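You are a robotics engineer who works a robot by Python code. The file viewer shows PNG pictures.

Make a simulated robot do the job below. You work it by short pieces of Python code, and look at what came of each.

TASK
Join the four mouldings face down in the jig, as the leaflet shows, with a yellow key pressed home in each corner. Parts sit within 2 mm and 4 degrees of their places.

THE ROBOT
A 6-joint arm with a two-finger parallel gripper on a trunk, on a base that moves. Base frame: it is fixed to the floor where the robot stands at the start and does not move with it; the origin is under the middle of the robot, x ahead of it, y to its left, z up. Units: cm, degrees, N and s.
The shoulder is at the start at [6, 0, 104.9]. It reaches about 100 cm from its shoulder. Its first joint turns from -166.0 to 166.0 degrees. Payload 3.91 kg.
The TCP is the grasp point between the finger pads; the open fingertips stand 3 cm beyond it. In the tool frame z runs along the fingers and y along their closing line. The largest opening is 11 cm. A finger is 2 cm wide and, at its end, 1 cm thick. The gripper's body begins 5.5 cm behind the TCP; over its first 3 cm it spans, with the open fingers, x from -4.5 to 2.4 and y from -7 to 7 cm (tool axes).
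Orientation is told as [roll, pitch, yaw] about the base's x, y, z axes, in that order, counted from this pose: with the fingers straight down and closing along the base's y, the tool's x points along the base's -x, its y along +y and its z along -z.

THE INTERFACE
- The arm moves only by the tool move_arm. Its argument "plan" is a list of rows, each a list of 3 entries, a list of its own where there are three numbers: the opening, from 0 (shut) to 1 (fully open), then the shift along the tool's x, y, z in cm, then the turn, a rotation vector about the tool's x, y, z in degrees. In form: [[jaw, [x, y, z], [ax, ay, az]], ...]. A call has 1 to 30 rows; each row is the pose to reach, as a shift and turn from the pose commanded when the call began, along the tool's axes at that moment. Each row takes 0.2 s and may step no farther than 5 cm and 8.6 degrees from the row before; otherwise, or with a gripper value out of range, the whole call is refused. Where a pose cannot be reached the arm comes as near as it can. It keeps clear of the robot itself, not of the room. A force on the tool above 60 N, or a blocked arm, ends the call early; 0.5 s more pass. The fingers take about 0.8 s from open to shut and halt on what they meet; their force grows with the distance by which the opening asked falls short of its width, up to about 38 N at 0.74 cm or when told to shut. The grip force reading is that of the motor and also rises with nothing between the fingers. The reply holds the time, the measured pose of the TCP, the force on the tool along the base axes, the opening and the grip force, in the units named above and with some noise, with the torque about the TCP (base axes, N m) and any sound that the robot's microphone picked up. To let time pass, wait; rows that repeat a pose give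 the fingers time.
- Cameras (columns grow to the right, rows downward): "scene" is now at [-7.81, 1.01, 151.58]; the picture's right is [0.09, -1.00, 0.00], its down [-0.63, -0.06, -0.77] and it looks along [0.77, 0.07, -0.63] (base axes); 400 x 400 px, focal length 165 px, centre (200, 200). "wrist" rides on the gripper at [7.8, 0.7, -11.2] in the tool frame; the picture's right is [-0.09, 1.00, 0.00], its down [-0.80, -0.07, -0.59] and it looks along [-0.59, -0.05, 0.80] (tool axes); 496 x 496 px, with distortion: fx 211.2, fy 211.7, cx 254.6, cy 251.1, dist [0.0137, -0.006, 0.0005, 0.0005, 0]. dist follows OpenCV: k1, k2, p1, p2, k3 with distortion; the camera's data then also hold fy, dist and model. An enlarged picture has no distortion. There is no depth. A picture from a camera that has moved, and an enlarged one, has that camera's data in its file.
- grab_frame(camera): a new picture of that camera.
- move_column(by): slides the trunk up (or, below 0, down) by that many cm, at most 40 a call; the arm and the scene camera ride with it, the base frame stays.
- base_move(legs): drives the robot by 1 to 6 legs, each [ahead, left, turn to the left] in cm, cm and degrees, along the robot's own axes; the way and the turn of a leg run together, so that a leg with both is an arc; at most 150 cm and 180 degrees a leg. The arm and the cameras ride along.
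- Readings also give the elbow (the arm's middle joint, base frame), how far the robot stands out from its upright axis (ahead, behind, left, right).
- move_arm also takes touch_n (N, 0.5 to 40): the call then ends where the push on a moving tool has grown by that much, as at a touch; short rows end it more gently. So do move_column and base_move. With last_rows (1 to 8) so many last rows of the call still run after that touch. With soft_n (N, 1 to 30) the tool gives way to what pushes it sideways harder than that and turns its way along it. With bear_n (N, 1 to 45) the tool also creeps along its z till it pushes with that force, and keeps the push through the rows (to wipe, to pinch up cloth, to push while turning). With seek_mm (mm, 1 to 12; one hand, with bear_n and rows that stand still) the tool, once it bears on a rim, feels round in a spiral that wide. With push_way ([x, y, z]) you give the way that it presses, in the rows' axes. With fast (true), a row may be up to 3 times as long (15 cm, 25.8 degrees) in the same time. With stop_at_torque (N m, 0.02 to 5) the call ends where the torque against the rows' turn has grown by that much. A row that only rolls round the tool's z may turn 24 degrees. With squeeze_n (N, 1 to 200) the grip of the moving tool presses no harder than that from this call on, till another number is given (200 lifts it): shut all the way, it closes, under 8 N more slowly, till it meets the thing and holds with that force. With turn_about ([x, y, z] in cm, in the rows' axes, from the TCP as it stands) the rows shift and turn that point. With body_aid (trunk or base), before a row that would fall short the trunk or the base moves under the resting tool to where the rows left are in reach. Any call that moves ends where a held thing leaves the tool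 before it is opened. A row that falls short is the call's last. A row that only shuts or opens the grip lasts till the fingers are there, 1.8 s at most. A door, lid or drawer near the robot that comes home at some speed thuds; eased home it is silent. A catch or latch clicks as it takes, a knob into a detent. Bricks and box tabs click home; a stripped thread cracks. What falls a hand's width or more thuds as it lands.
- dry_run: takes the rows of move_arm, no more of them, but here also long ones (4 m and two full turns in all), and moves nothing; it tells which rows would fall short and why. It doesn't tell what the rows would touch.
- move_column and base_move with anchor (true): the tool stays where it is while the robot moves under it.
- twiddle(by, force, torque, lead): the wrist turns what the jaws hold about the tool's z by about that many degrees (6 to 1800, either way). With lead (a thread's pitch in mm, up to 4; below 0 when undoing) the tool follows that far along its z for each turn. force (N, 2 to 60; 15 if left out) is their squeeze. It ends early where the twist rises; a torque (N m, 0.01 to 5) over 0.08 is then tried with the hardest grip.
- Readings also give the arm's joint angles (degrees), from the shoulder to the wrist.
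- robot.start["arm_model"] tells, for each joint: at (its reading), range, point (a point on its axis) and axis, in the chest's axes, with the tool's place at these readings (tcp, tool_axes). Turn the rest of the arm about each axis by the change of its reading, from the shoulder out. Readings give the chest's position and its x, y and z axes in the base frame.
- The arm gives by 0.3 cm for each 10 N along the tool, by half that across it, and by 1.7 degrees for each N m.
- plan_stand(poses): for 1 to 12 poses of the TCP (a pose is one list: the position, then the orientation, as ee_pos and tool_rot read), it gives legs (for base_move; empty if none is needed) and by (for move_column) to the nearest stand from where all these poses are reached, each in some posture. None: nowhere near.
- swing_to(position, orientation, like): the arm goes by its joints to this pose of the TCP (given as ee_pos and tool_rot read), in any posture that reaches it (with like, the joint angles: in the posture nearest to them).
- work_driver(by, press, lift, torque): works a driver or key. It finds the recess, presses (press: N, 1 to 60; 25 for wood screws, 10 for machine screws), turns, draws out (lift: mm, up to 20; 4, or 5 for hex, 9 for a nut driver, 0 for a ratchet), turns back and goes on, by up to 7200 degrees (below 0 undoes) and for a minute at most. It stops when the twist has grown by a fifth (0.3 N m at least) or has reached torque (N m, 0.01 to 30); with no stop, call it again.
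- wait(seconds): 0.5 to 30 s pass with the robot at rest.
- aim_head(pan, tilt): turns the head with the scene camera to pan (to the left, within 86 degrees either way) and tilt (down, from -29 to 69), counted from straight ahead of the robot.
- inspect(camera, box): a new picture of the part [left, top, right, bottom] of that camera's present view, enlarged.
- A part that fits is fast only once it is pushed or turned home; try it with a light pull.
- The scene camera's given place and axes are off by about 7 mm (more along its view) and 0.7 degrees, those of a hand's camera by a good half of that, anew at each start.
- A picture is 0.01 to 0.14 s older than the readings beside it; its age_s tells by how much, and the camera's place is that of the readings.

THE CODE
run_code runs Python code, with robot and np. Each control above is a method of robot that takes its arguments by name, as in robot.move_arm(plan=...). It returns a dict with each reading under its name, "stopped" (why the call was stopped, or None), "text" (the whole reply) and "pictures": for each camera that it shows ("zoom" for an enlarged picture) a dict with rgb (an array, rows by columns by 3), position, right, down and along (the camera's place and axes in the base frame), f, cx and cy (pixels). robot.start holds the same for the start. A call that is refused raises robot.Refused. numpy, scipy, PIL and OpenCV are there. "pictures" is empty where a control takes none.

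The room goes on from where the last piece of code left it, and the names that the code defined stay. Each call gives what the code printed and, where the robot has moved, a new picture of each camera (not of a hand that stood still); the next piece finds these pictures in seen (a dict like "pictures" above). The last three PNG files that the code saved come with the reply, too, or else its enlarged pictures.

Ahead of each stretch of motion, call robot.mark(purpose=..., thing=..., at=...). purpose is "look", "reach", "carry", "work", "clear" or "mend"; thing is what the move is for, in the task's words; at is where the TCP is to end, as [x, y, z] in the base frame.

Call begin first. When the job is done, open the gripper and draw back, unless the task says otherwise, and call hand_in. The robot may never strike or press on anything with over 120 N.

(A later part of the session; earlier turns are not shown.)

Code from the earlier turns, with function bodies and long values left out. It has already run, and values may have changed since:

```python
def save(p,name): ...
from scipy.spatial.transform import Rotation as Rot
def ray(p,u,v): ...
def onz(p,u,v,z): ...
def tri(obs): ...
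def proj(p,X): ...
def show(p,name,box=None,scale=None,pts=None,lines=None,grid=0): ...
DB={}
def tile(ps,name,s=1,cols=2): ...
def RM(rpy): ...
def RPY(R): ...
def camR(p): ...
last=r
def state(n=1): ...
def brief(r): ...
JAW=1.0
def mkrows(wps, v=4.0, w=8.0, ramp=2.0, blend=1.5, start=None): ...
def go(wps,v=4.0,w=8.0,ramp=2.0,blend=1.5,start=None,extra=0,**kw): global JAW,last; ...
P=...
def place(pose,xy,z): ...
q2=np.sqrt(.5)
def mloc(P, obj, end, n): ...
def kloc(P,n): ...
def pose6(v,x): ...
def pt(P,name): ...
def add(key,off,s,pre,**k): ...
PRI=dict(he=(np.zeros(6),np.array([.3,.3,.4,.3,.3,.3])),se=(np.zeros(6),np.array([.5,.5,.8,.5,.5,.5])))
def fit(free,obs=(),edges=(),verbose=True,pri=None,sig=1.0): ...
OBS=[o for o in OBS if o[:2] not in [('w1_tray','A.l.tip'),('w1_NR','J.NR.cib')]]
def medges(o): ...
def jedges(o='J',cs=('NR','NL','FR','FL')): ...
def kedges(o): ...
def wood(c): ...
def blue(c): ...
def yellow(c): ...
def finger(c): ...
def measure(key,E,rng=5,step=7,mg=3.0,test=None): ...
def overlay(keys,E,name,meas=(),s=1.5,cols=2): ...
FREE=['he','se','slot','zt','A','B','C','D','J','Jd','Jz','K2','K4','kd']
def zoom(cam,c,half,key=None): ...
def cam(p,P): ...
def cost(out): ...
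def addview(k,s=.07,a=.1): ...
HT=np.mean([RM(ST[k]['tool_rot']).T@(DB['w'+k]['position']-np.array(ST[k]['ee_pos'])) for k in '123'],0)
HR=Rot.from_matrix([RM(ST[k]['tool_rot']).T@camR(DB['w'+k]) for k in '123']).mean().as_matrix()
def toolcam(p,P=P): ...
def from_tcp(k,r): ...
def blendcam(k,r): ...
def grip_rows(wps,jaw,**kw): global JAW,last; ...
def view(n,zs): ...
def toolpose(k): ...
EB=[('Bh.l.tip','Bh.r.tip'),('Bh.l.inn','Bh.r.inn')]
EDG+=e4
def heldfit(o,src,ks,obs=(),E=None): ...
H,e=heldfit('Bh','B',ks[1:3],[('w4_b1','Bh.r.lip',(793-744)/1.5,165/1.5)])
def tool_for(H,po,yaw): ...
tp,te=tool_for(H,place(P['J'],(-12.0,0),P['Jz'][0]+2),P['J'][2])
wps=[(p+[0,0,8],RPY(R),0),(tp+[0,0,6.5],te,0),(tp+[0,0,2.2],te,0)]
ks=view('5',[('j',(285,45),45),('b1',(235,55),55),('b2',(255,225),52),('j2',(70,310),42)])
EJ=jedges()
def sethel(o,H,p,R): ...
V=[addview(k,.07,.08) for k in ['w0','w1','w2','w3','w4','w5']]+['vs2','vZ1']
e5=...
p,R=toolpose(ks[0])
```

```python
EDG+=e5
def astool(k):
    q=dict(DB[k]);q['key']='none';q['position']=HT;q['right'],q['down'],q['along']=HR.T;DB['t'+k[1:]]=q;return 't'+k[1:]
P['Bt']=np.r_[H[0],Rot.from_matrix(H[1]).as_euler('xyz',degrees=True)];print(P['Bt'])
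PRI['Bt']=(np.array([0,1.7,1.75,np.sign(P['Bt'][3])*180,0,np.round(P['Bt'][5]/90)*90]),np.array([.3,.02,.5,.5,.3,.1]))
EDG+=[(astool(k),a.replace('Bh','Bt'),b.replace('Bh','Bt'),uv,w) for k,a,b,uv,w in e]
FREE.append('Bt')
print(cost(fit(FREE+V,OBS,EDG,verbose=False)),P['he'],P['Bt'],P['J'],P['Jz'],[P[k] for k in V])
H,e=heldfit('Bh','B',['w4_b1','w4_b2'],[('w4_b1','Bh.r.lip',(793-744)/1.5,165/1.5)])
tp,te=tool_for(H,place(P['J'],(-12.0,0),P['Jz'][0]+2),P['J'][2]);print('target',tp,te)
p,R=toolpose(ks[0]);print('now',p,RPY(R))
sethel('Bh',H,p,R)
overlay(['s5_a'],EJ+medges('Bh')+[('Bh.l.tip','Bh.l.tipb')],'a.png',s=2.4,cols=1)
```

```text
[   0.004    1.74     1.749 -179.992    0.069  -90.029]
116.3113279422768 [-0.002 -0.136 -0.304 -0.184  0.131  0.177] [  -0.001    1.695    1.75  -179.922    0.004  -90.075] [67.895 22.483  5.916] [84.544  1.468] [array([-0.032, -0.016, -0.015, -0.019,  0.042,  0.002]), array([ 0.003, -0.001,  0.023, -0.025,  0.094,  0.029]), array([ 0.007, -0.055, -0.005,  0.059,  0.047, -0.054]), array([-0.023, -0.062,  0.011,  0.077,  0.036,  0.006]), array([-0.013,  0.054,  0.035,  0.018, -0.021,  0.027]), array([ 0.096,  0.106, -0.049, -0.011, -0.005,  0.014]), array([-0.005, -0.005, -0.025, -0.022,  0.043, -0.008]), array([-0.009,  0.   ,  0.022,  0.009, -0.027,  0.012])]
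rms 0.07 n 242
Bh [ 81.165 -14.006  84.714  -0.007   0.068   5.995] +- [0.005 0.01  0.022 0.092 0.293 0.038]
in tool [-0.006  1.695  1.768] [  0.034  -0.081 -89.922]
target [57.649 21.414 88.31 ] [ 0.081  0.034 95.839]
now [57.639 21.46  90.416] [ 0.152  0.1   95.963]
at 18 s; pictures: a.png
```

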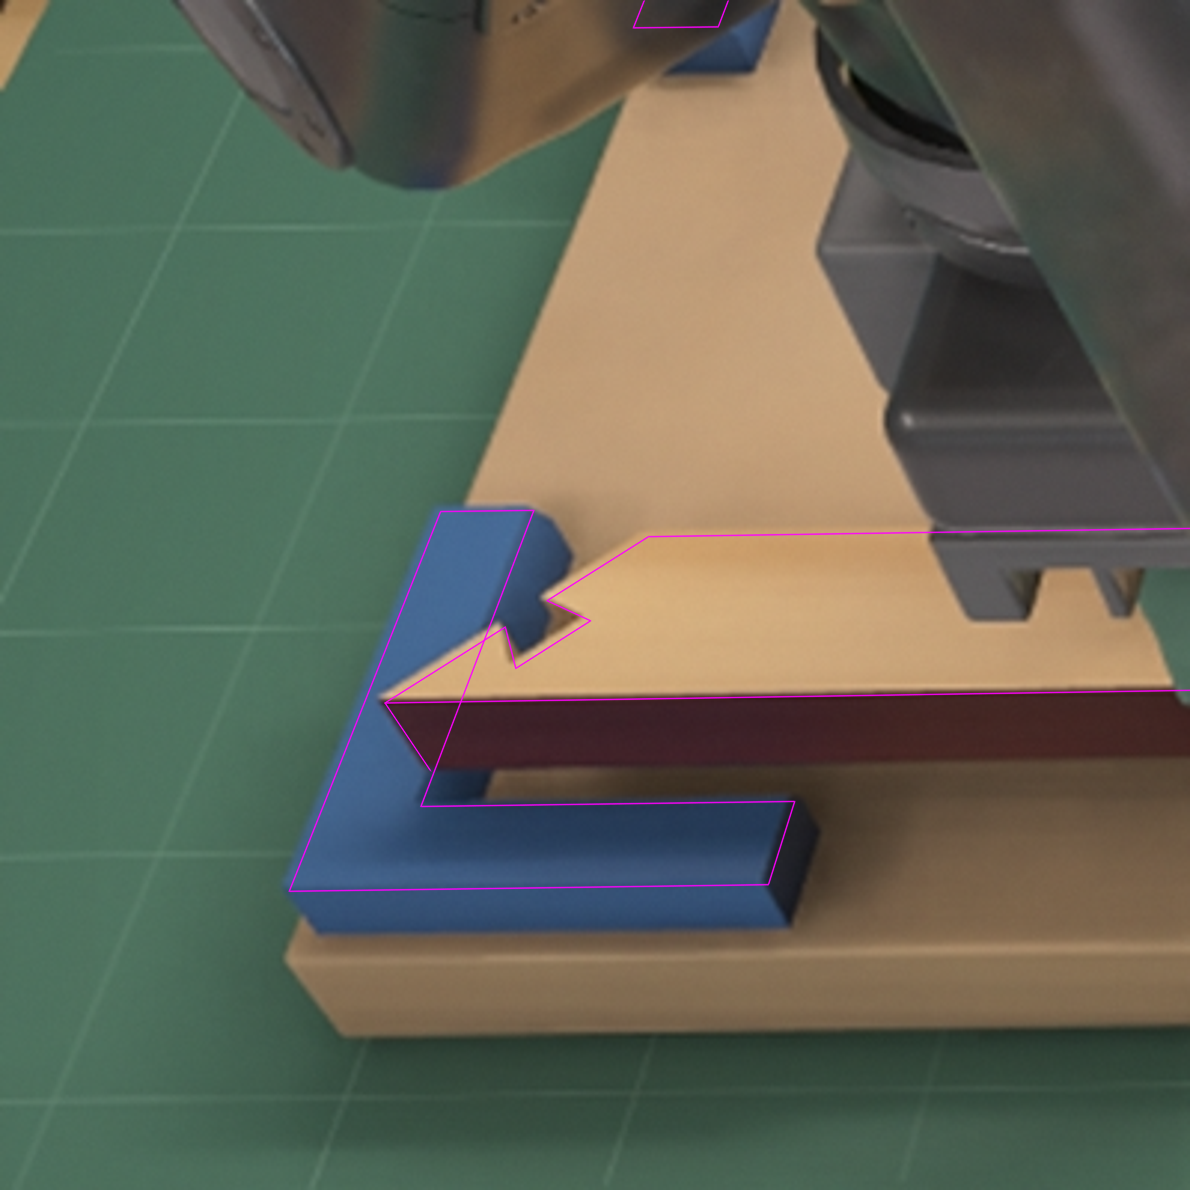

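```python
tp,te=tool_for(H,place(P['J'],(-12.02,0),P['Jz'][0]+2),P['J'][2])
go([(tp-[0,0,.15],te,0)],v=0.45,ramp=1,start=(p,RPY(R)),touch_n=6)
ks=view('6',[('j',(290,45),45),('b1',(235,55),55),('b2',(255,225),52),('j2',(55,320),42)])
def lightblue(c): return c[2]>c[0]+20 and c[2]>c[1]+8
def locate(ks,Es,rngs=(16,6,3),test=None,mg=1.5):
    vk='v'+ks[0].split('_')[0];PRI[vk]=(np.zeros(6),np.array([.08]*3+[.08]*3))
    for rg in rngs:
        e=sum([measure(k,[x],rng=rg,mg=mg,test=test or (lightblue if x[0][0]=='J' else None)) for k,E in zip(ks,Es) for x in E],[]);fit([vk],(),e,verbose=rg==rngs[-1])
    p,R=toolpose(ks[0]);print('tool',p,RPY(R));return p,R,e
p,R,e6=locate([ks[0],ks[3]],[[('J.NR.cot','J.NR.yot'),('J.NR.yot','J.NR.yit')],jedges(cs=['FL'])[:3]])
sethel('Bh',H,p,R);print(P['Bh'],place(P['J'],(-12.0,0),P['Jz'][0]+2))
overlay(ks,EJ+EB+[('Bh.l.lip','Bh.r.lip')],'a.png',e6)
```

```text
t 19.8 pos [57.53, 21.42, 88.62] rot [0.2, 0.1, 95.9] F [0.0, -0.2, -1.6] T [-0.05, 0.01, 0.0] w 3.35 ff 37.8 stop stopped in row 7: the force on the tool changed by as much as was asked; the commanded pose now lies on the row's line, as far along as the tool got
    joint angles: [-53.8, 38.2, 0.0, 107.2, 0.0, 34.7, -42.0]
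    joints allow a turn about the tool's z of: [210.0, -130.0]
    stopped in row 7: the force on the tool changed by as much as was asked; the commanded pose now lies on the row's line, as far along as the tool got
rms 0.13 n 166
vw6 [ 0.089  0.051  0.031  0.018 -0.047  0.054] +- [0.026 0.02  0.034 0.07  0.08  0.022]
tool [57.683 21.427 88.668] [ 0.082  0.13  95.953]
[55.995 21.253 86.902 -0.095  0.001  6.031] [55.959 21.246 86.544]
at 20 s; pictures: scene, wrist, a.png
```

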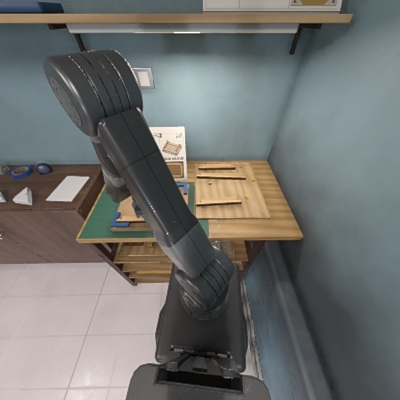

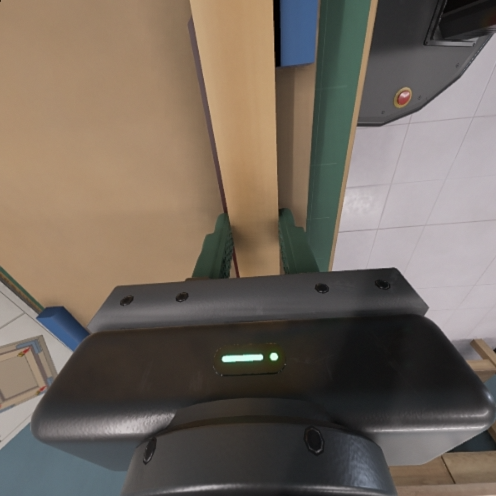

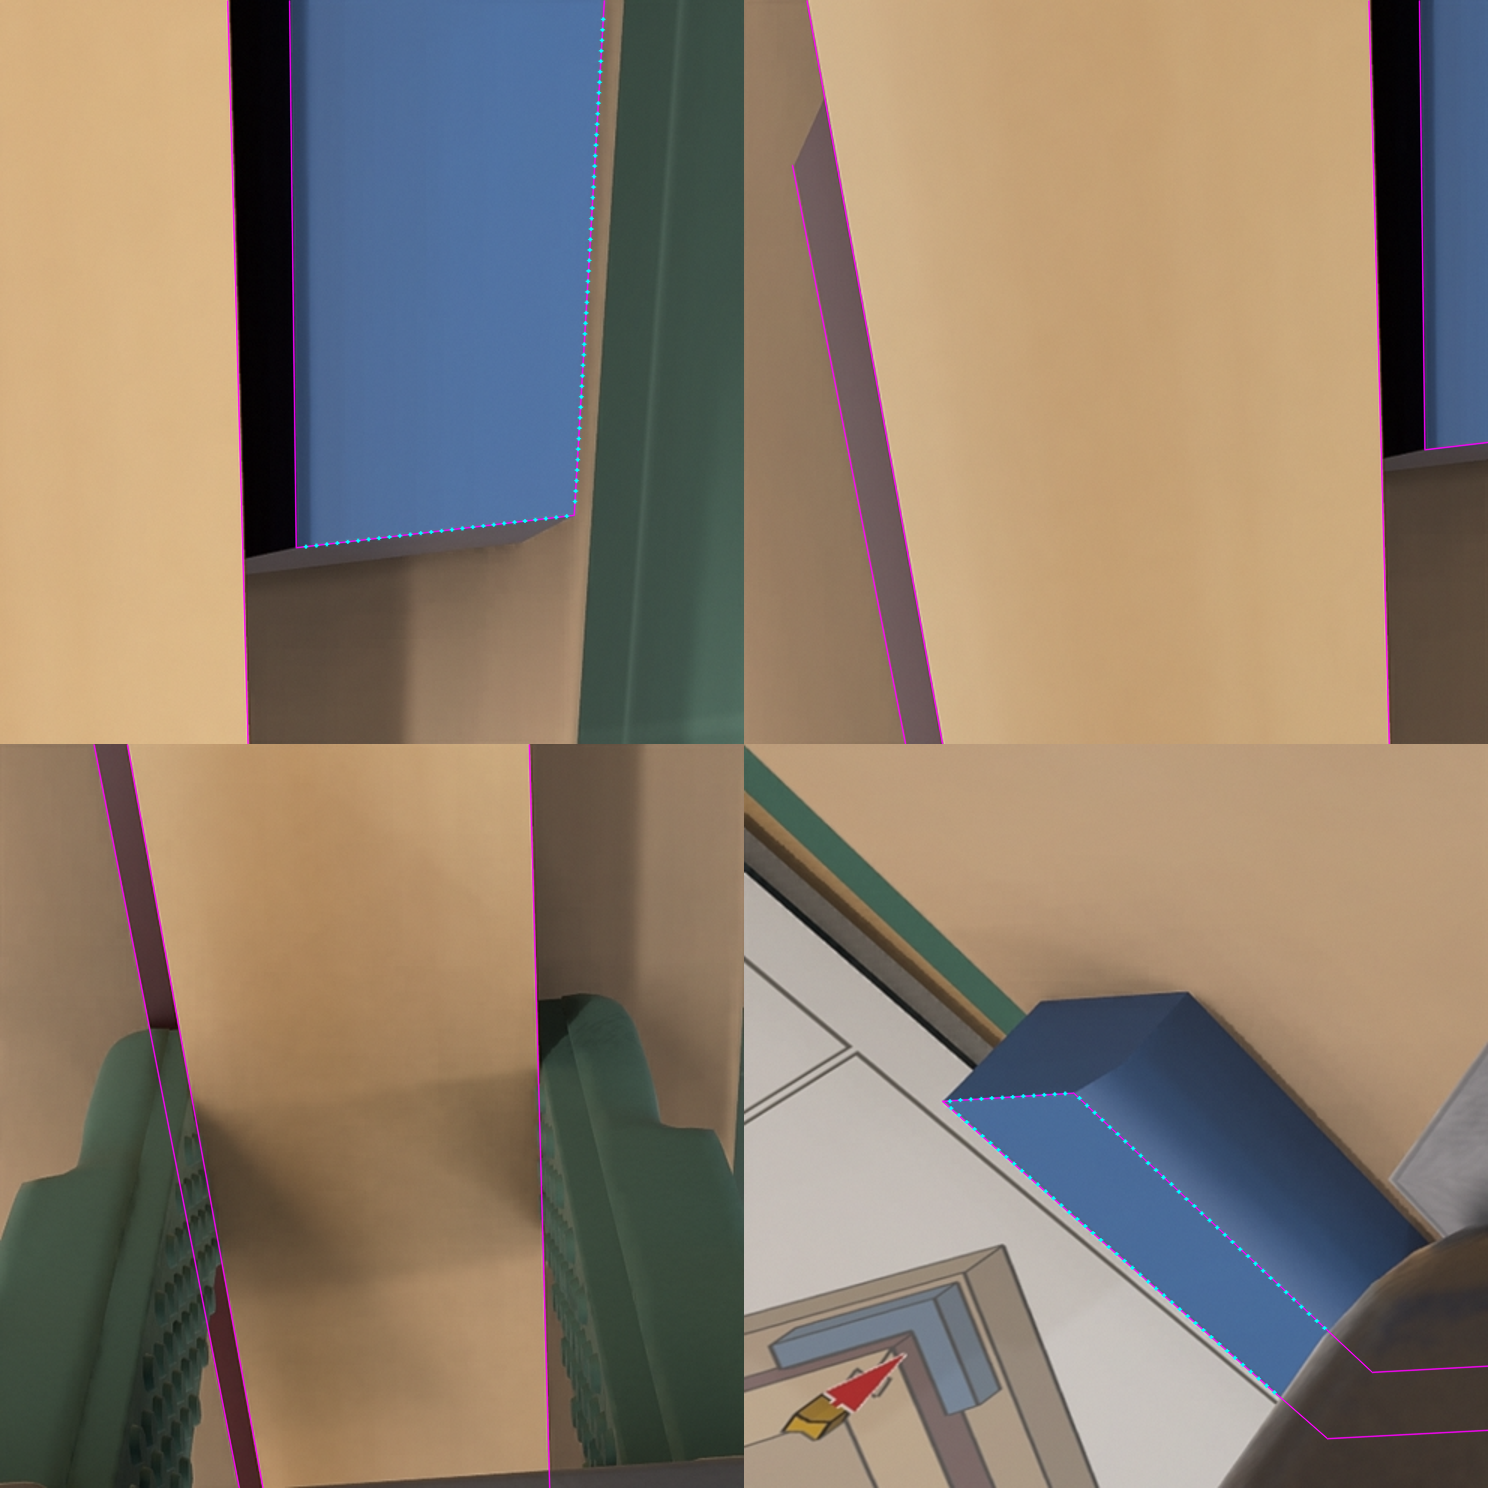

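```python
EDG+=e6;V.append('vw6')
tp,te=tool_for(H,place(P['J'],(-12.07,0),P['Jz'][0]+2.15),P['J'][2])
go([(tp,te,0)],v=0.3,ramp=1,start=(p,RPY(R)),extra=2)
ks=view('7',[('j',(290,45),45),('j2',(55,320),42)])
p,R,e7=locate(ks,[[('J.NR.cot','J.NR.yot'),('J.NR.yot','J.NR.yit')],jedges(cs=['FL'])[:3]])
def injig(X): 
    a=np.radians(P['J'][2]);d=np.array(X[:2])-P['J'][:2];return np.array([d[0]*np.cos(a)+d[1]*np.sin(a),-d[0]*np.sin(a)+d[1]*np.cos(a),X[2]-P['Jz'][0]])
sethel('Bh',H,p,R);print(injig(P['Bh']),P['Bh'][3:]-[0,0,P['J'][2]])
```

```text
t 20.7 pos [57.6, 21.48, 88.55] rot [0.1, 0.1, 95.8] F [3.0, -0.4, 4.5] T [-0.12, -0.06, -0.08] w 3.35 ff 38.2 stop None
    mean force: [2.43, -0.57, 4.17]
    joint angles: [-54.1, 38.2, 0.0, 107.3, -0.2, 34.4, -41.5]
    joints allow a turn about the tool's z of: [210.0, -130.0]
rms 0.13 n 166
vw7 [ 0.019  0.033  0.087  0.024 -0.044  0.06 ] +- [0.026 0.02  0.035 0.071 0.079 0.022]
tool [57.59  21.475 88.671] [-0.026  0.112 95.879]
[-12.049   0.063   2.358] [-0.077 -0.106  0.04 ]
at 21 s; pictures: scene, wrist, 079_zoom.png, 080_zoom.png
```

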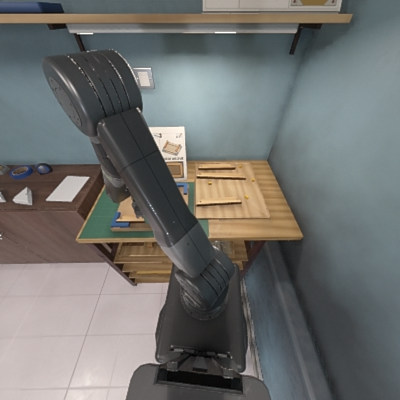

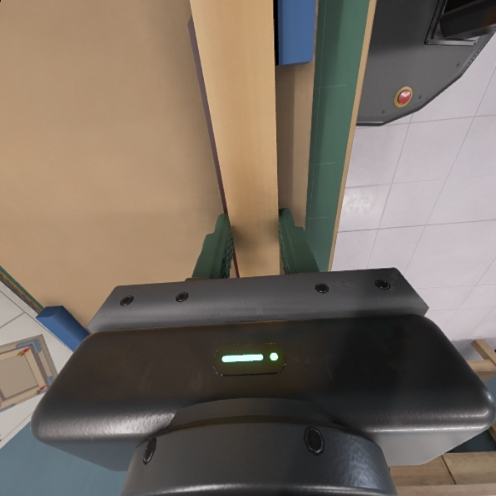

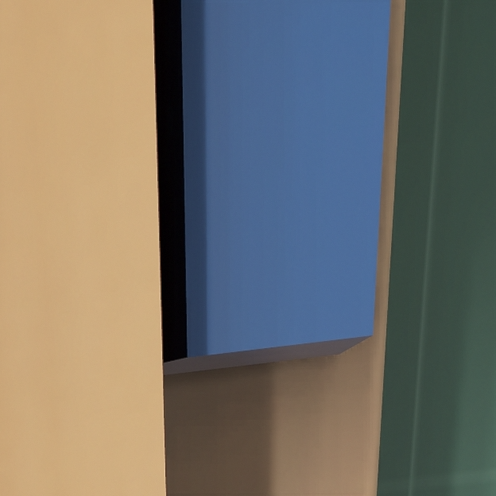

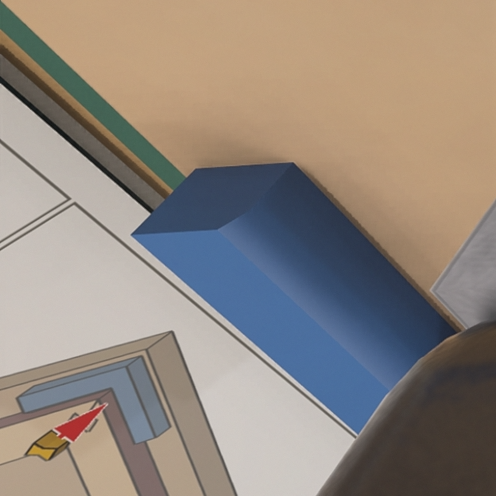

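```python
c=cam(DB['w4_Ar'],P);t=pt(P,'A.r.tip');i_=pt(P,'A.r.inn');u=(i_-t)/np.linalg.norm(i_-t);n=np.cross(u,[0,0,1])
for q in [(565,87),(572,77),(543,81),(500,105),(440,180),(400,240),(365,300),(250,410),(100,545),(45,590),(20,632),(342,324),(270,399)]:
    o,d=ray(c,q[0]/1.5,q[1]/1.5);X=o+d*((t-o)@n)/(d@n);print(q,round((X-t)@u*q2,2),round(X[2]-t[2],2))
```

```text
(565, 87) 0.06 -1.59
(572, 77) -0.0 -1.63
(543, 81) -0.0 -1.99
(500, 105) 0.12 -2.31
(440, 180) 0.6 -2.15
(400, 240) 0.99 -1.89
(365, 300) 1.38 -1.56
(250, 410) 2.15 -1.73
(100, 545) 3.26 -2.12
(45, 590) 3.68 -2.36
(20, 632) 4.01 -2.09
(342, 324) 1.54 -1.56
(270, 399) 2.06 -1.57
at 21 s; pictures: none, as the robot has not moved
```

```python
EDG+=e7;V.append('vw7');HM=2.36
c=cam(DB['s2_leaf'],P)
bl=onz(c,157/3,995/3,82.2);br=onz(c,1153/3,962/3,82.2);wd=np.linalg.norm(bl-br);print(bl,br,wd)
for z in (98,100,102,104):
    tl=onz(c,13/3,220/3,z);tr=onz(c,1114/3,197/3,z);print(tl,tr,np.linalg.norm(tl-tr))
print(injig(bl),injig(br))
cs=cam(DB['s2'],P);print('table back right',onz(cs,268,160,82))
```

```text
[84.299 50.119 82.2  ] [90.001  8.473 82.2  ] 42.03373529737691
[120.046  66.437  98.   ] [127.002  14.593  98.   ] 52.3087005938673
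[116.021  63.66  100.   ] [122.71   13.801 100.   ] 50.30576523836643
[111.995  60.884 102.   ] [118.419  13.01  102.   ] 48.30282988286556
[107.97   58.107 104.   ] [114.127  12.219 104.   ] 46.29989452736469
[19.165 25.798 -2.344] [ 20.544 -16.213  -2.344]
table back right [116.162 -45.195  82.   ]
at 21 s; pictures: none, as the robot has not moved
```

```python
def release_go(jaw,wps,start,**kw):
    global last,JAW
    JAW=jaw
    rows,a=mkrows(wps,start=start,**kw);rows=[[jaw,[0,0,0],[0,0,0]]]+rows
    t=robot.dry_run(plan=rows)['text'];assert 'every row' in t,t
    last=robot.move_arm(plan=rows);JAW=rows[-1][0];brief(last)
g=place(P['C'],(1.7,0),P['zt'][0]+1.8);ye=[0,0,P['C'][2]+90]
robot.mark(purpose='reach',thing='second long moulding',at=g.round(1).tolist())
release_go(0.48,[(p+[0,0,6],RPY(R),.48),(g+[0,0,7.5],ye,.48),(g+[0,0,4.5],ye,.48)],(p,RPY(R)),v=3.8)
ks=view('8',[('Dr',(110,85),60),('Cr',(240,50),50),('F',(254,232),62),('K1',(440,60),55)])
overlay(ks,medges('C')+medges('D')+medges('A')+kedges('K2')+kedges('K4'),'a.png')
```

```text
t 26.3 pos [93.78, -12.61, 90.7] rot [0.0, -0.1, 91.9] F [-0.4, 1.3, 0.4] T [0.0, -0.01, 0.03] w 5.32 ff 0.0 stop None
    joint angles: [-0.4, 58.3, 0.0, 57.9, 0.1, 63.7, -91.5]
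    joints allow a turn about the tool's z of: [260.0, -80.0]
at 26 s; pictures: scene, wrist, a.png
```

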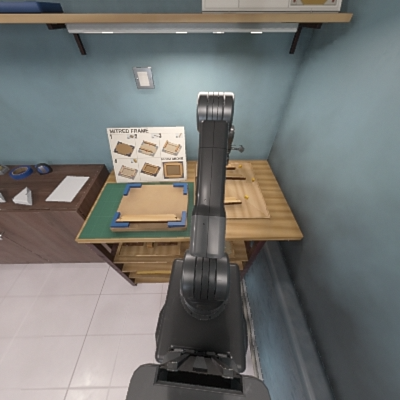

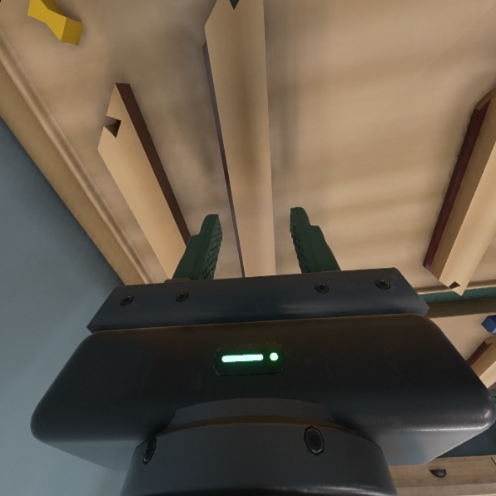

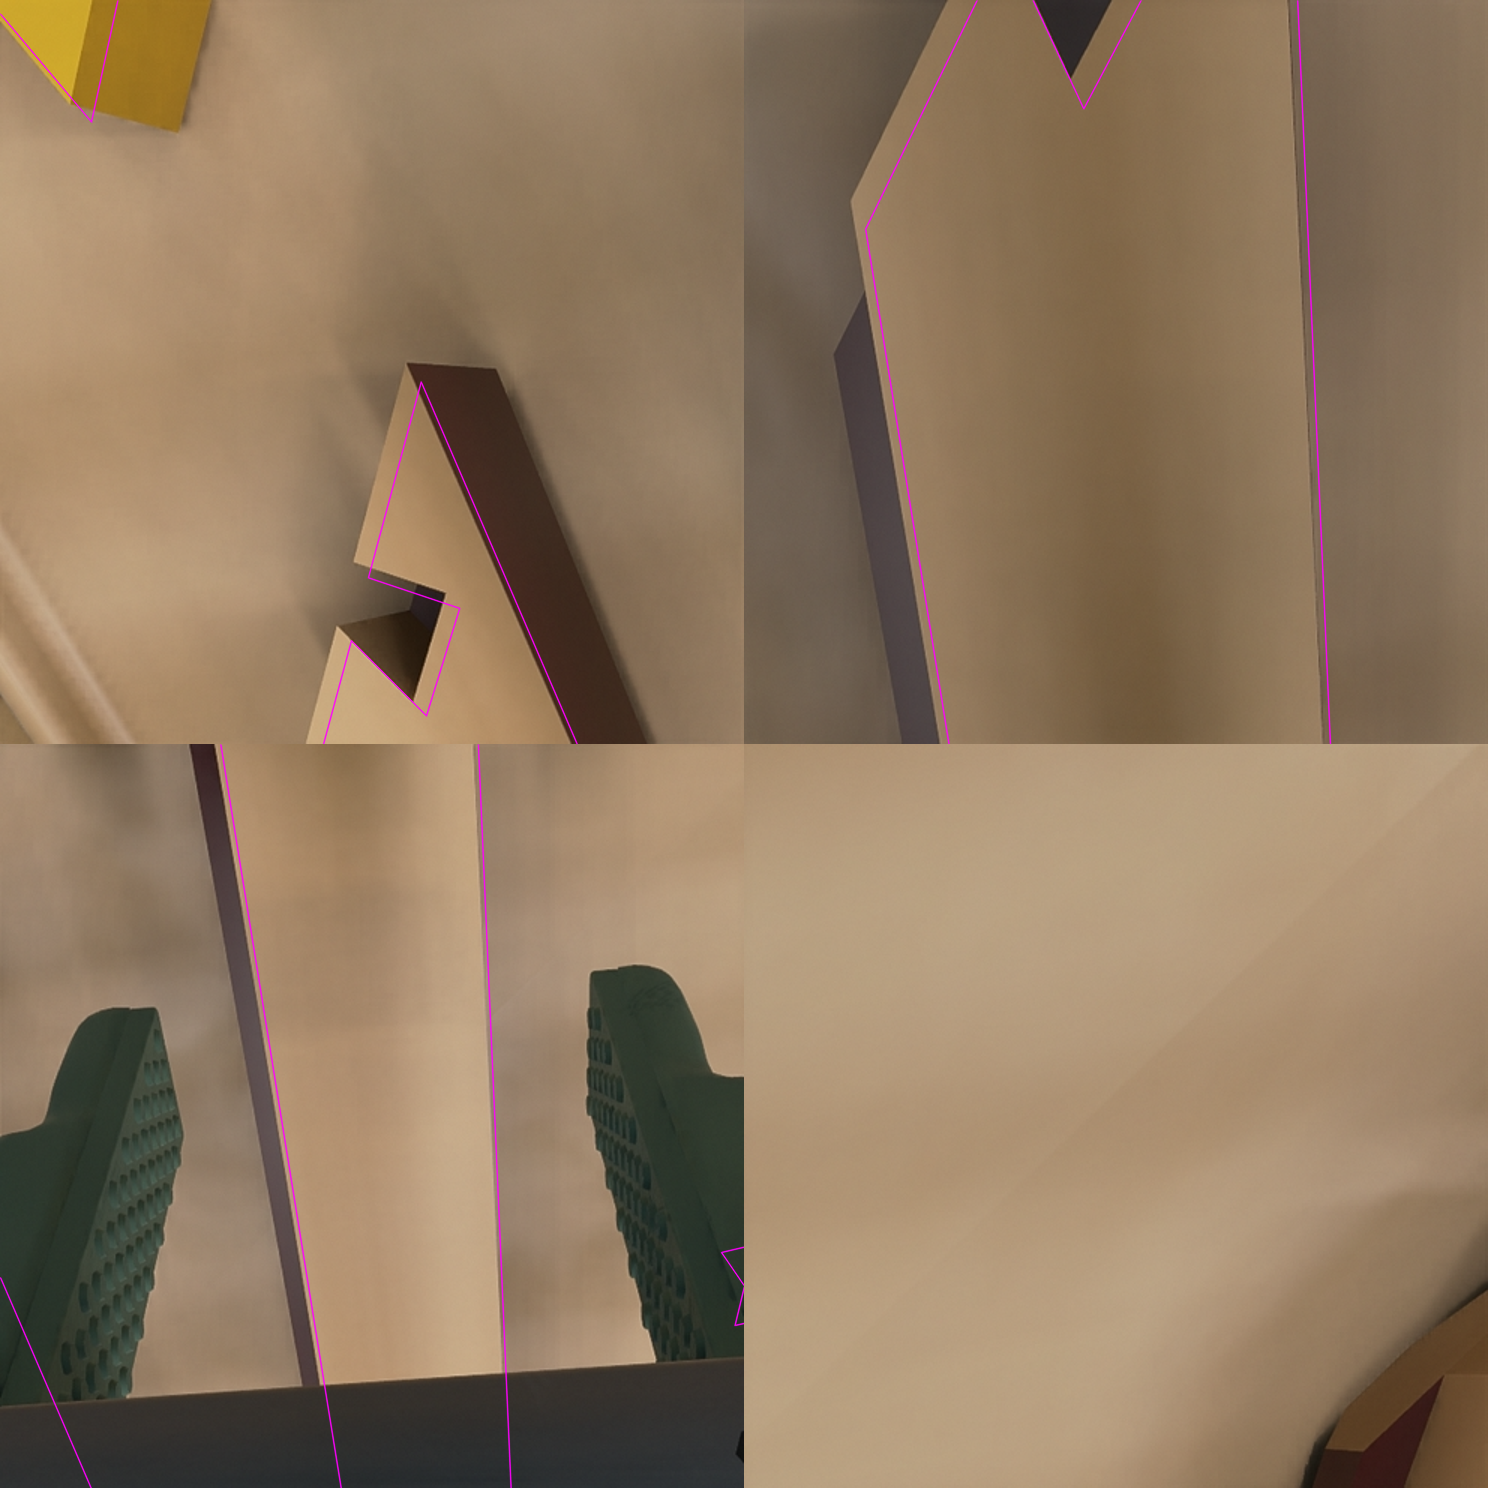

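```python
add('w8_Dr',(0,0),1.5,'D.r',tip=(407,362),n1=(353,562),w1=(446,593),w2=(413,702),n2=(337,626))
add('w8_Cr',(744,0),1.5,'C.r',w2=(1071,79),inn=(850,201))
ks+=view('8',[('K4',(52,42),42),('Al',(445,262),42)])
addview('w8',.12,.08);V.append('vw8')
fit(['vw8'],[o for o in OBS if o[0][:2]=='w8'],verbose=False)
E=medges('C')+medges('D')+medges('A')+kedges('K4')
e8=sum([measure(k,E,rng=4) for k in ks],[]);EDG+=e8
for k in V:
    if k[1]=='w': PRI[k]=(np.zeros(6),np.array([.09]*3+[.08]*3))
import time;t0=time.time()
out=fit(FREE+V,OBS,EDG);print(cost(out),time.time()-t0)
p,R=toolpose(ks[0]);print(p,RPY(R))
overlay([ks[0],ks[1],ks[4],ks[5]],E,'a.png',e8)
zoom('scene',(150,207),42,'s8_jig');tile([DB['s8_jig']],'b.png',2.5,1)
```

```text
rms 0.19 n 4590
he [ 0.001 -0.128 -0.288 -0.173  0.122  0.169] +- [0.026 0.154 0.2   0.049 0.053 0.062]
se [ 0.288  0.081 -0.067 -0.542  0.12   0.06 ] +- [0.223 0.254 0.184 0.143 0.137 0.109]
slot [2.541 0.382 0.682 0.919] +- [0.002 0.003 0.002 0.002]
zt [84.682] +- [0.247]
A [ 71.398 -11.323   9.283] +- [0.044 0.061 0.074]
B [ 81.117 -14.021   6.021] +- [0.046 0.063 0.073]
C [ 92.119 -12.192   2.192] +- [0.046 0.067 0.078]
D [100.922  -9.557   5.829] +- [0.045 0.073 0.081]
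J [67.898 22.462  5.9  ] +- [0.045 0.056 0.07 ]
Jd [12.052 15.052  0.293  1.961  6.051] +- [0.019 0.021 0.015 0.015 0.016]
Jz [84.519  1.467] +- [0.25  0.027]
K2 [ 87.142  -5.868 104.297] +- [0.043 0.066 0.436]
K4 [104.936 -24.741 136.762] +- [0.058 0.075 0.252]
kd [0.893 0.364 0.658 1.548] +- [0.003 0.006 0.005 0.025]
Bt [  -0.002    1.695    1.76  -179.932    0.005  -90.077] +- [0.3   0.02  0.247 0.257 0.3   0.075]
vw0 [-0.045 -0.026 -0.021 -0.019  0.035  0.002] +- [0.08  0.074 0.086 0.075 0.074 0.077]
vw1 [-0.007 -0.011  0.015 -0.023  0.087  0.012] +- [0.068 0.062 0.047 0.047 0.059 0.036]
vw2 [ 0.007 -0.086 -0.011  0.051  0.064 -0.065] +- [0.044 0.048 0.038 0.054 0.045 0.037]
vw3 [-0.026 -0.101  0.002  0.073  0.048 -0.005] +- [0.044 0.047 0.036 0.069 0.05  0.038]
vw4 [-0.018  0.018  0.027  0.009 -0.017  0.029] +- [0.046 0.046 0.036 0.071 0.064 0.067]
vw5 [ 0.096  0.077 -0.061 -0.014 -0.002 -0.005] +- [0.049 0.044 0.045 0.07  0.071 0.04 ]
vs2 [-0.006 -0.005 -0.024 -0.02   0.044 -0.01 ] +- [0.068 0.067 0.071 0.081 0.084 0.085]
vZ1 [-0.009  0.     0.022  0.006 -0.027  0.012] +- [0.069 0.068 0.07  0.084 0.082 0.081]
vw6 [ 0.093  0.022  0.023  0.009 -0.035  0.035] +- [0.05  0.043 0.047 0.071 0.079 0.04 ]
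vw7 [ 0.022  0.005  0.078  0.015 -0.034  0.041] +- [0.049 0.043 0.049 0.072 0.078 0.04 ]
vw8 [-0.076  0.112 -0.045 -0.012  0.033 -0.019] +- [0.043 0.054 0.037 0.061 0.051 0.038]
148.85105408720753 4.477833271026611
[ 93.685 -12.442  90.63 ] [ 0.043 -0.081 91.958]
at 26 s; pictures: a.png, b.png
```

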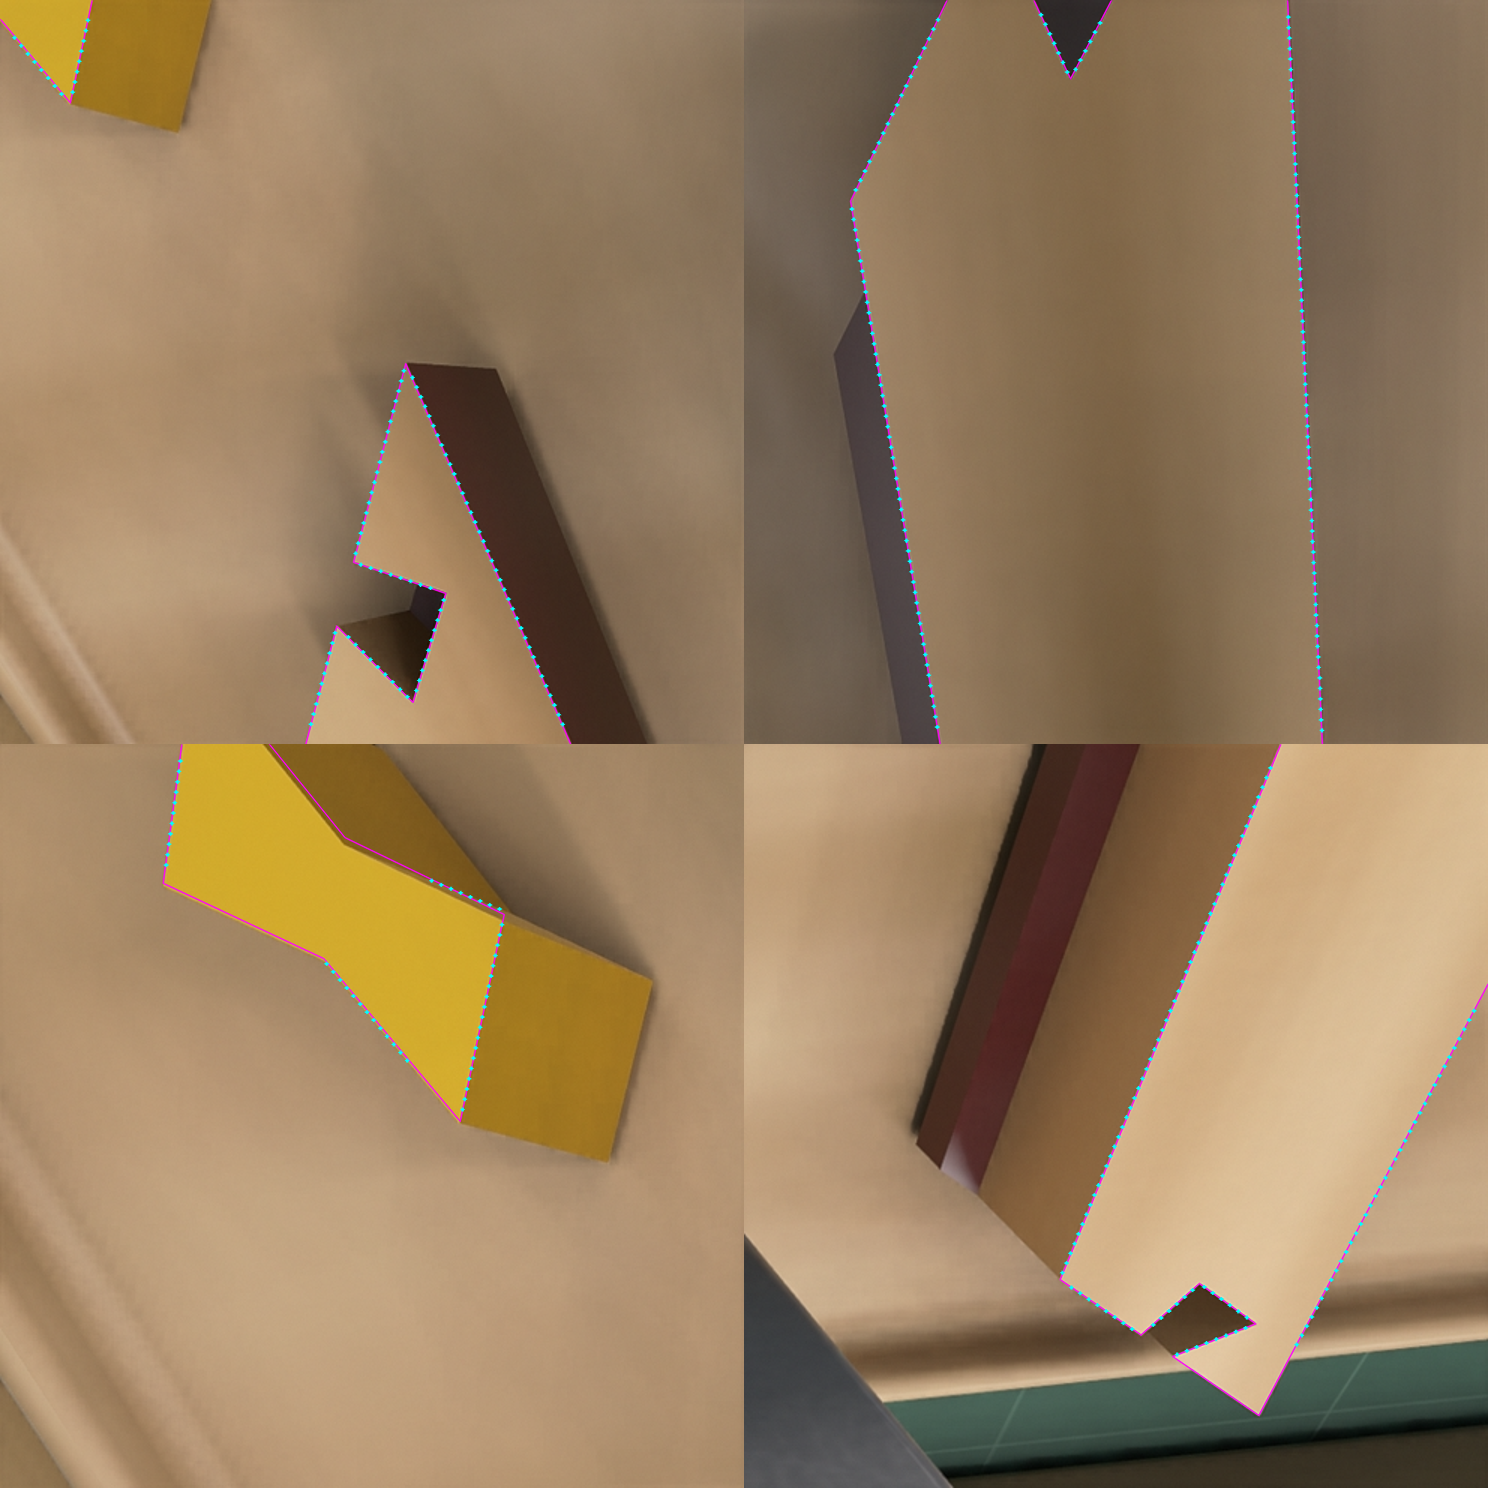

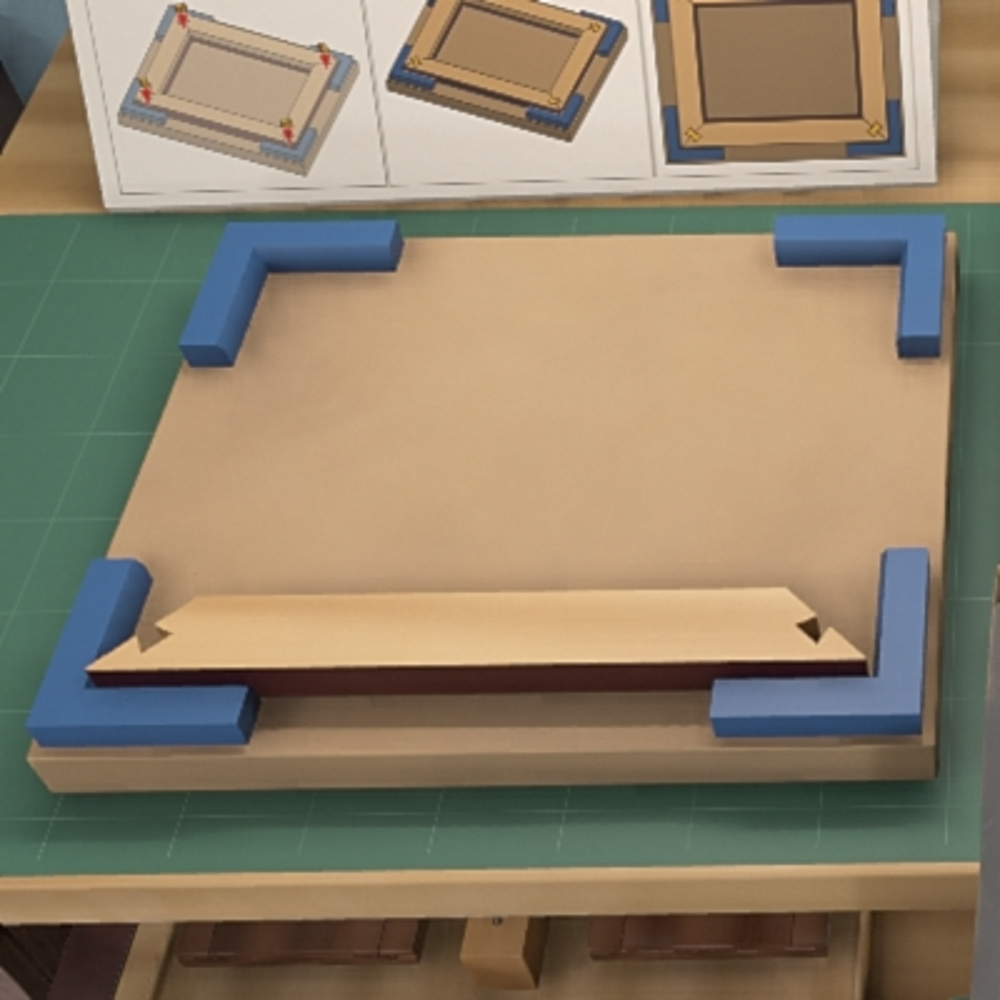

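```python
EDG=[e for e in EDG if not(e[0][:2]=='w8' and e[1][:2]=='K4')]
g=place(P['C'],(1.7,0),P['zt'][0]+1.75);ye=[0,0,P['C'][2]+90]
def grip_rows(wps,jaw,start,v=2.0,**kw):
    global last,JAW
    rows,a=mkrows(wps,v=v,start=start);rows.append([jaw,rows[-1][1],rows[-1][2]])
    last=robot.move_arm(plan=rows,**kw);JAW=jaw;brief(last)
grip_rows([(g,ye,0.48)],0.0,(p,RPY(R)))
ks=view('9',[('Dr',(75,90),62),('b1',(235,55),55),('b2',(255,225),52)])
p,R,e9=locate(ks[:1],[medges('D')],mg=3)
overlay(ks,medges('C')+medges('D')+[('C.l.lip','C.r.lip')],'a.png',e9)
```

```text
t 28.6 pos [93.85, -12.02, 86.56] rot [-0.4, -0.2, 91.9] F [0.4, -0.6, 3.0] T [0.07, 0.08, 0.01] w 3.31 ff 38.3 stop None
    joint angles: [-0.6, 61.6, 0.0, 58.7, 0.1, 59.3, -91.3]
    joints allow a turn about the tool's z of: [260.0, -80.0]
rms 0.14 n 126
vw9 [-0.032 -0.09  -0.02  -0.03   0.016  0.007] +- [0.034 0.024 0.046 0.08  0.077 0.07 ]
tool [ 93.77  -12.115  86.522] [-0.248 -0.114 91.922]
at 29 s; pictures: scene, wrist, a.png
```

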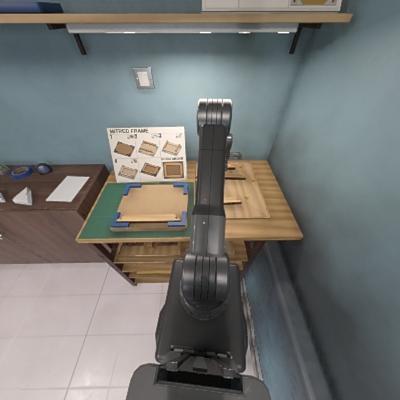

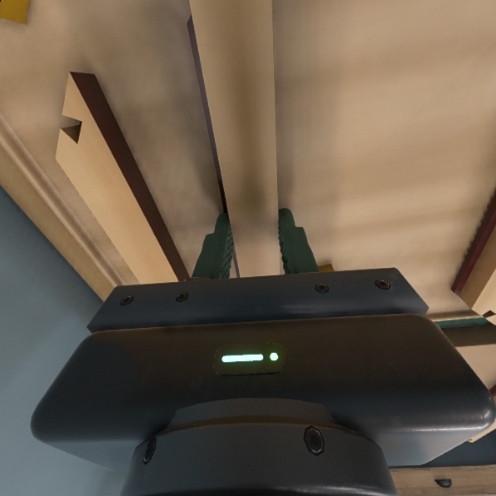

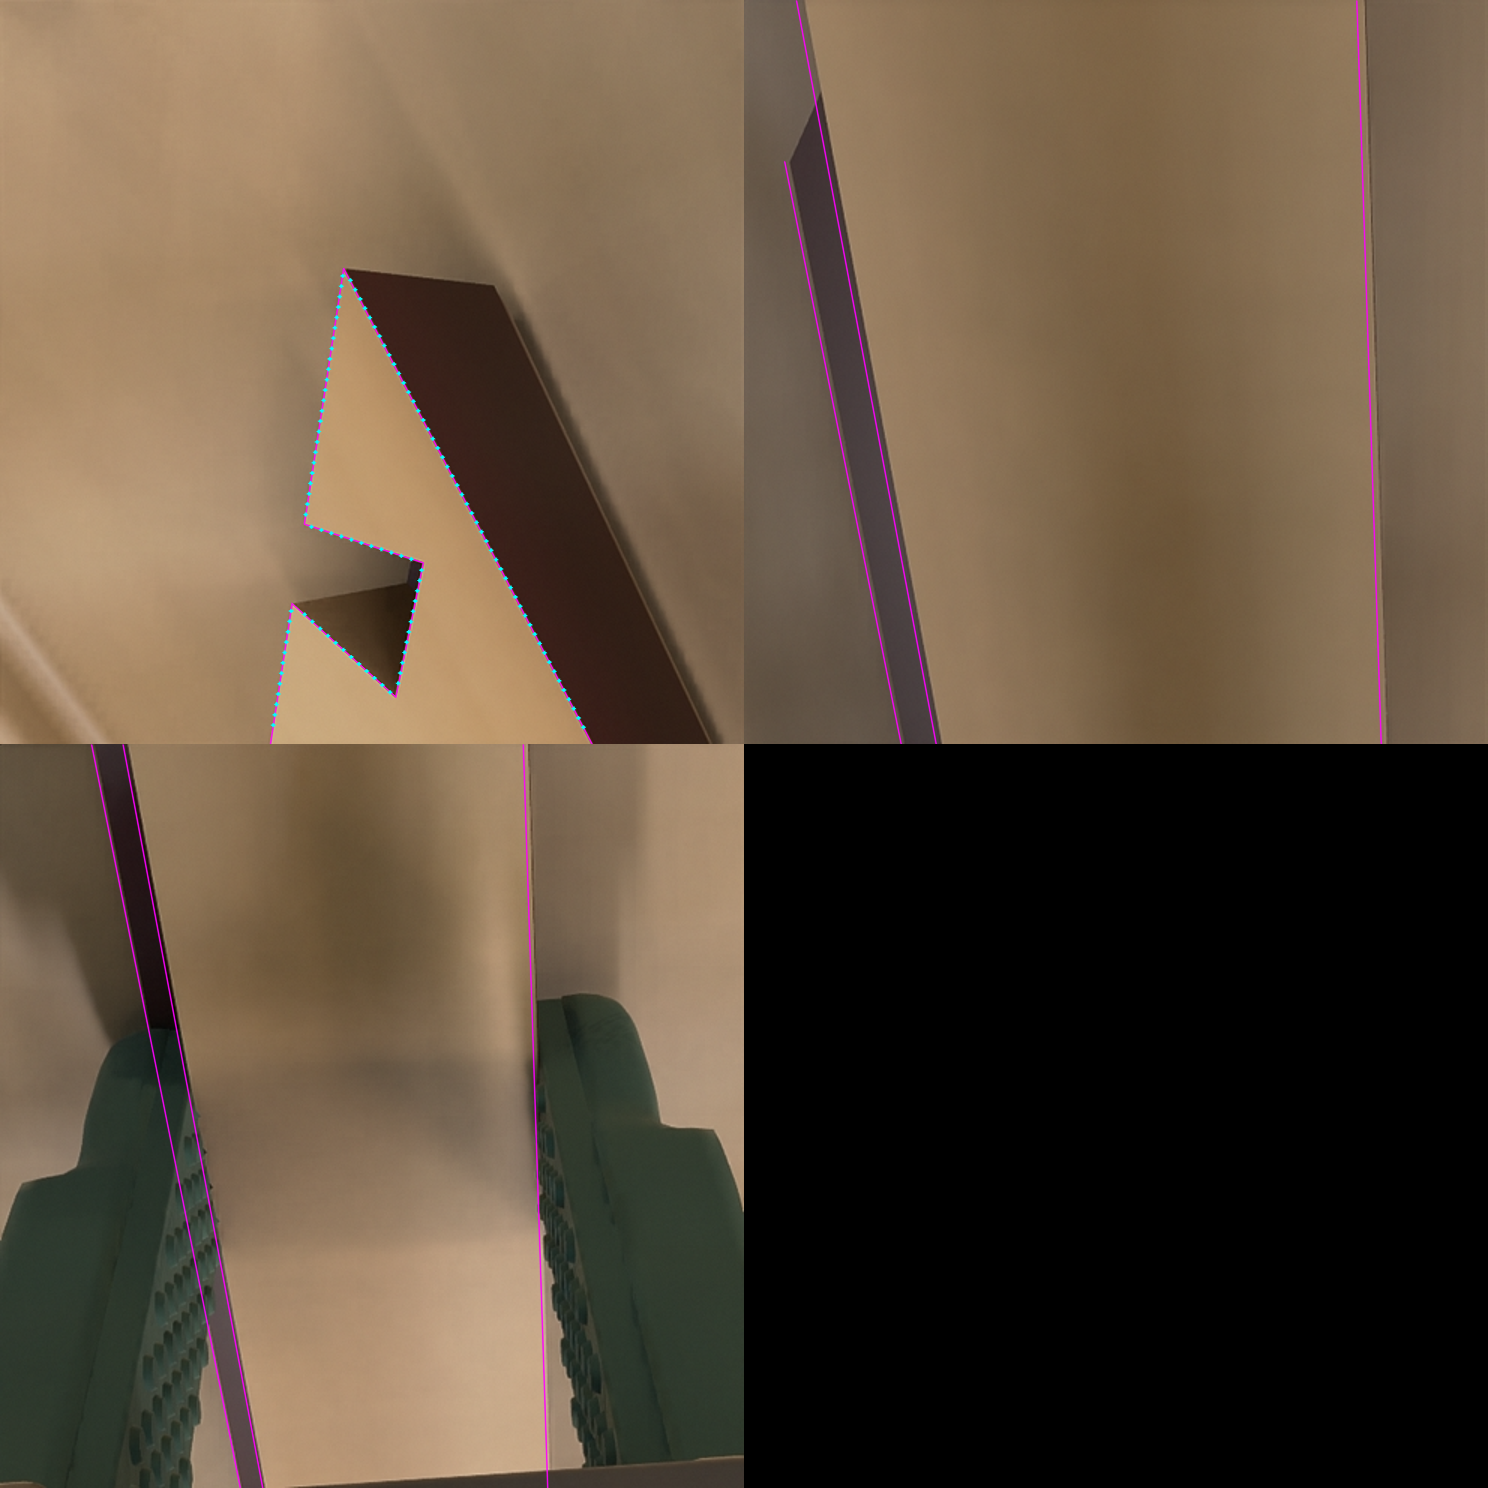

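```python
EDG+=e9;V.append('vw9')
H,e=heldfit('Ch','C',ks[1:3],[('w9_b1','Ch.r.lip',(790-744)/1.5,162/1.5)])
tp,te=tool_for(H,place(P['J'],(12.0,0),P['Jz'][0]+HM),P['J'][2]+180);print(tp,te)
e0=RPY(R)
def clear(a,H,L):
    m=[]
    for q in a:
        Rt=RM(q[3:6]);X=[q[:3]+Rt@(H[0]+H[1]@np.array([x,y,-HM])) for x in (0,4) for y in np.linspace(-L/2,L/2,7)]
        J=np.array([injig(x) for x in X])
        leaf=min([(19+(j[2]+2.3)*0.55-j[0]) if j[1]>-19 else 99 for j in J]);m.append([*q[:3],q[5],leaf,41-J[:,0].max(),J[:,2].min()])
    print(np.array(m).round(1))
wps=[(p+[0,0,7],e0,0),([82,2,96],[0,0,e0[2]-85],0),(tp+[0,0,6.5],te,0),(tp+[0,0,2.0],te,0)]
rows,a=mkrows(wps,v=3.2,w=8.3,start=(p,e0));clear(a,H,30);print(len(rows),robot.dry_run(plan=rows)['text'])
```

```text
rms 0.06 n 245
Ch [ 92.083 -12.183  84.676   0.017  -0.157   2.141] +- [0.005 0.01  0.022 0.092 0.293 0.038]
in tool [0.015 1.697 1.839] [ -0.097   0.092 -89.781]
[78.151 23.516 88.721] [ -0.091  -0.097 -84.32 ]
[[ 93.8 -12.1  87.3  91.9  99.   15.5  -1.4]
 [ 93.8 -12.1  89.7  91.9  99.   15.5   1. ]
 [ 93.4 -11.7  92.   89.4  99.   15.2   3.3]
 [ 92.7 -10.9  93.4  84.5  99.   14.5   4.7]
 [ 91.7  -9.7  94.   77.1  99.   13.6   5.2]
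 [ 90.6  -8.3  94.2  68.9  -1.4  12.8   5.5]
 [ 89.4  -6.9  94.4  60.6  -2.2  12.1   5.7]
 [ 88.3  -5.5  94.7  52.4  -2.9  11.6   5.9]
 [ 87.2  -4.2  94.9  44.1  -3.4  11.4   6.2]
 [ 86.   -2.8  95.2  35.9  -3.7  11.5   6.4]
 [ 84.9  -1.4  95.4  27.7  -3.8  11.8   6.7]
 [ 83.7  -0.1  95.6  19.4  -3.5  12.5   6.9]
 [ 82.7   1.4  95.8  11.2  99.   13.3   7.1]
 [ 82.    3.1  95.9   2.9  17.1  13.9   7.2]
 [ 81.5   4.9  95.9  -5.3   7.3  14.3   7.1]
 [ 81.1   6.8  95.8 -13.6   2.6  14.7   7.1]
 [ 80.8   8.8  95.8 -21.8   3.1  15.5   7. ]
 [ 80.4  10.7  95.7 -30.    3.7  16.6   6.9]
 [ 80.1  12.7  95.6 -38.3   4.6  17.9   6.9]
 [ 79.7  14.6  95.5 -46.5   5.6  19.5   6.8]
 [ 79.4  16.5  95.5 -54.8   6.7  21.3   6.7]
 [ 79.   18.5  95.4 -63.    6.2  23.3   6.7]
 [ 78.7  20.4  95.3 -71.3   8.3  25.4   6.6]
 [ 78.4  22.1  94.8 -78.2   9.9  27.3   6. ]
 [ 78.2  23.3  93.6 -83.5  10.7  28.8   4.9]
 [ 78.2  23.5  91.5 -84.3   9.8  29.    2.8]
 [ 78.2  23.5  90.7 -84.3   9.4  29.    2. ]]
27 every row is in reach
at 29 s; pictures: scene, wrist
```

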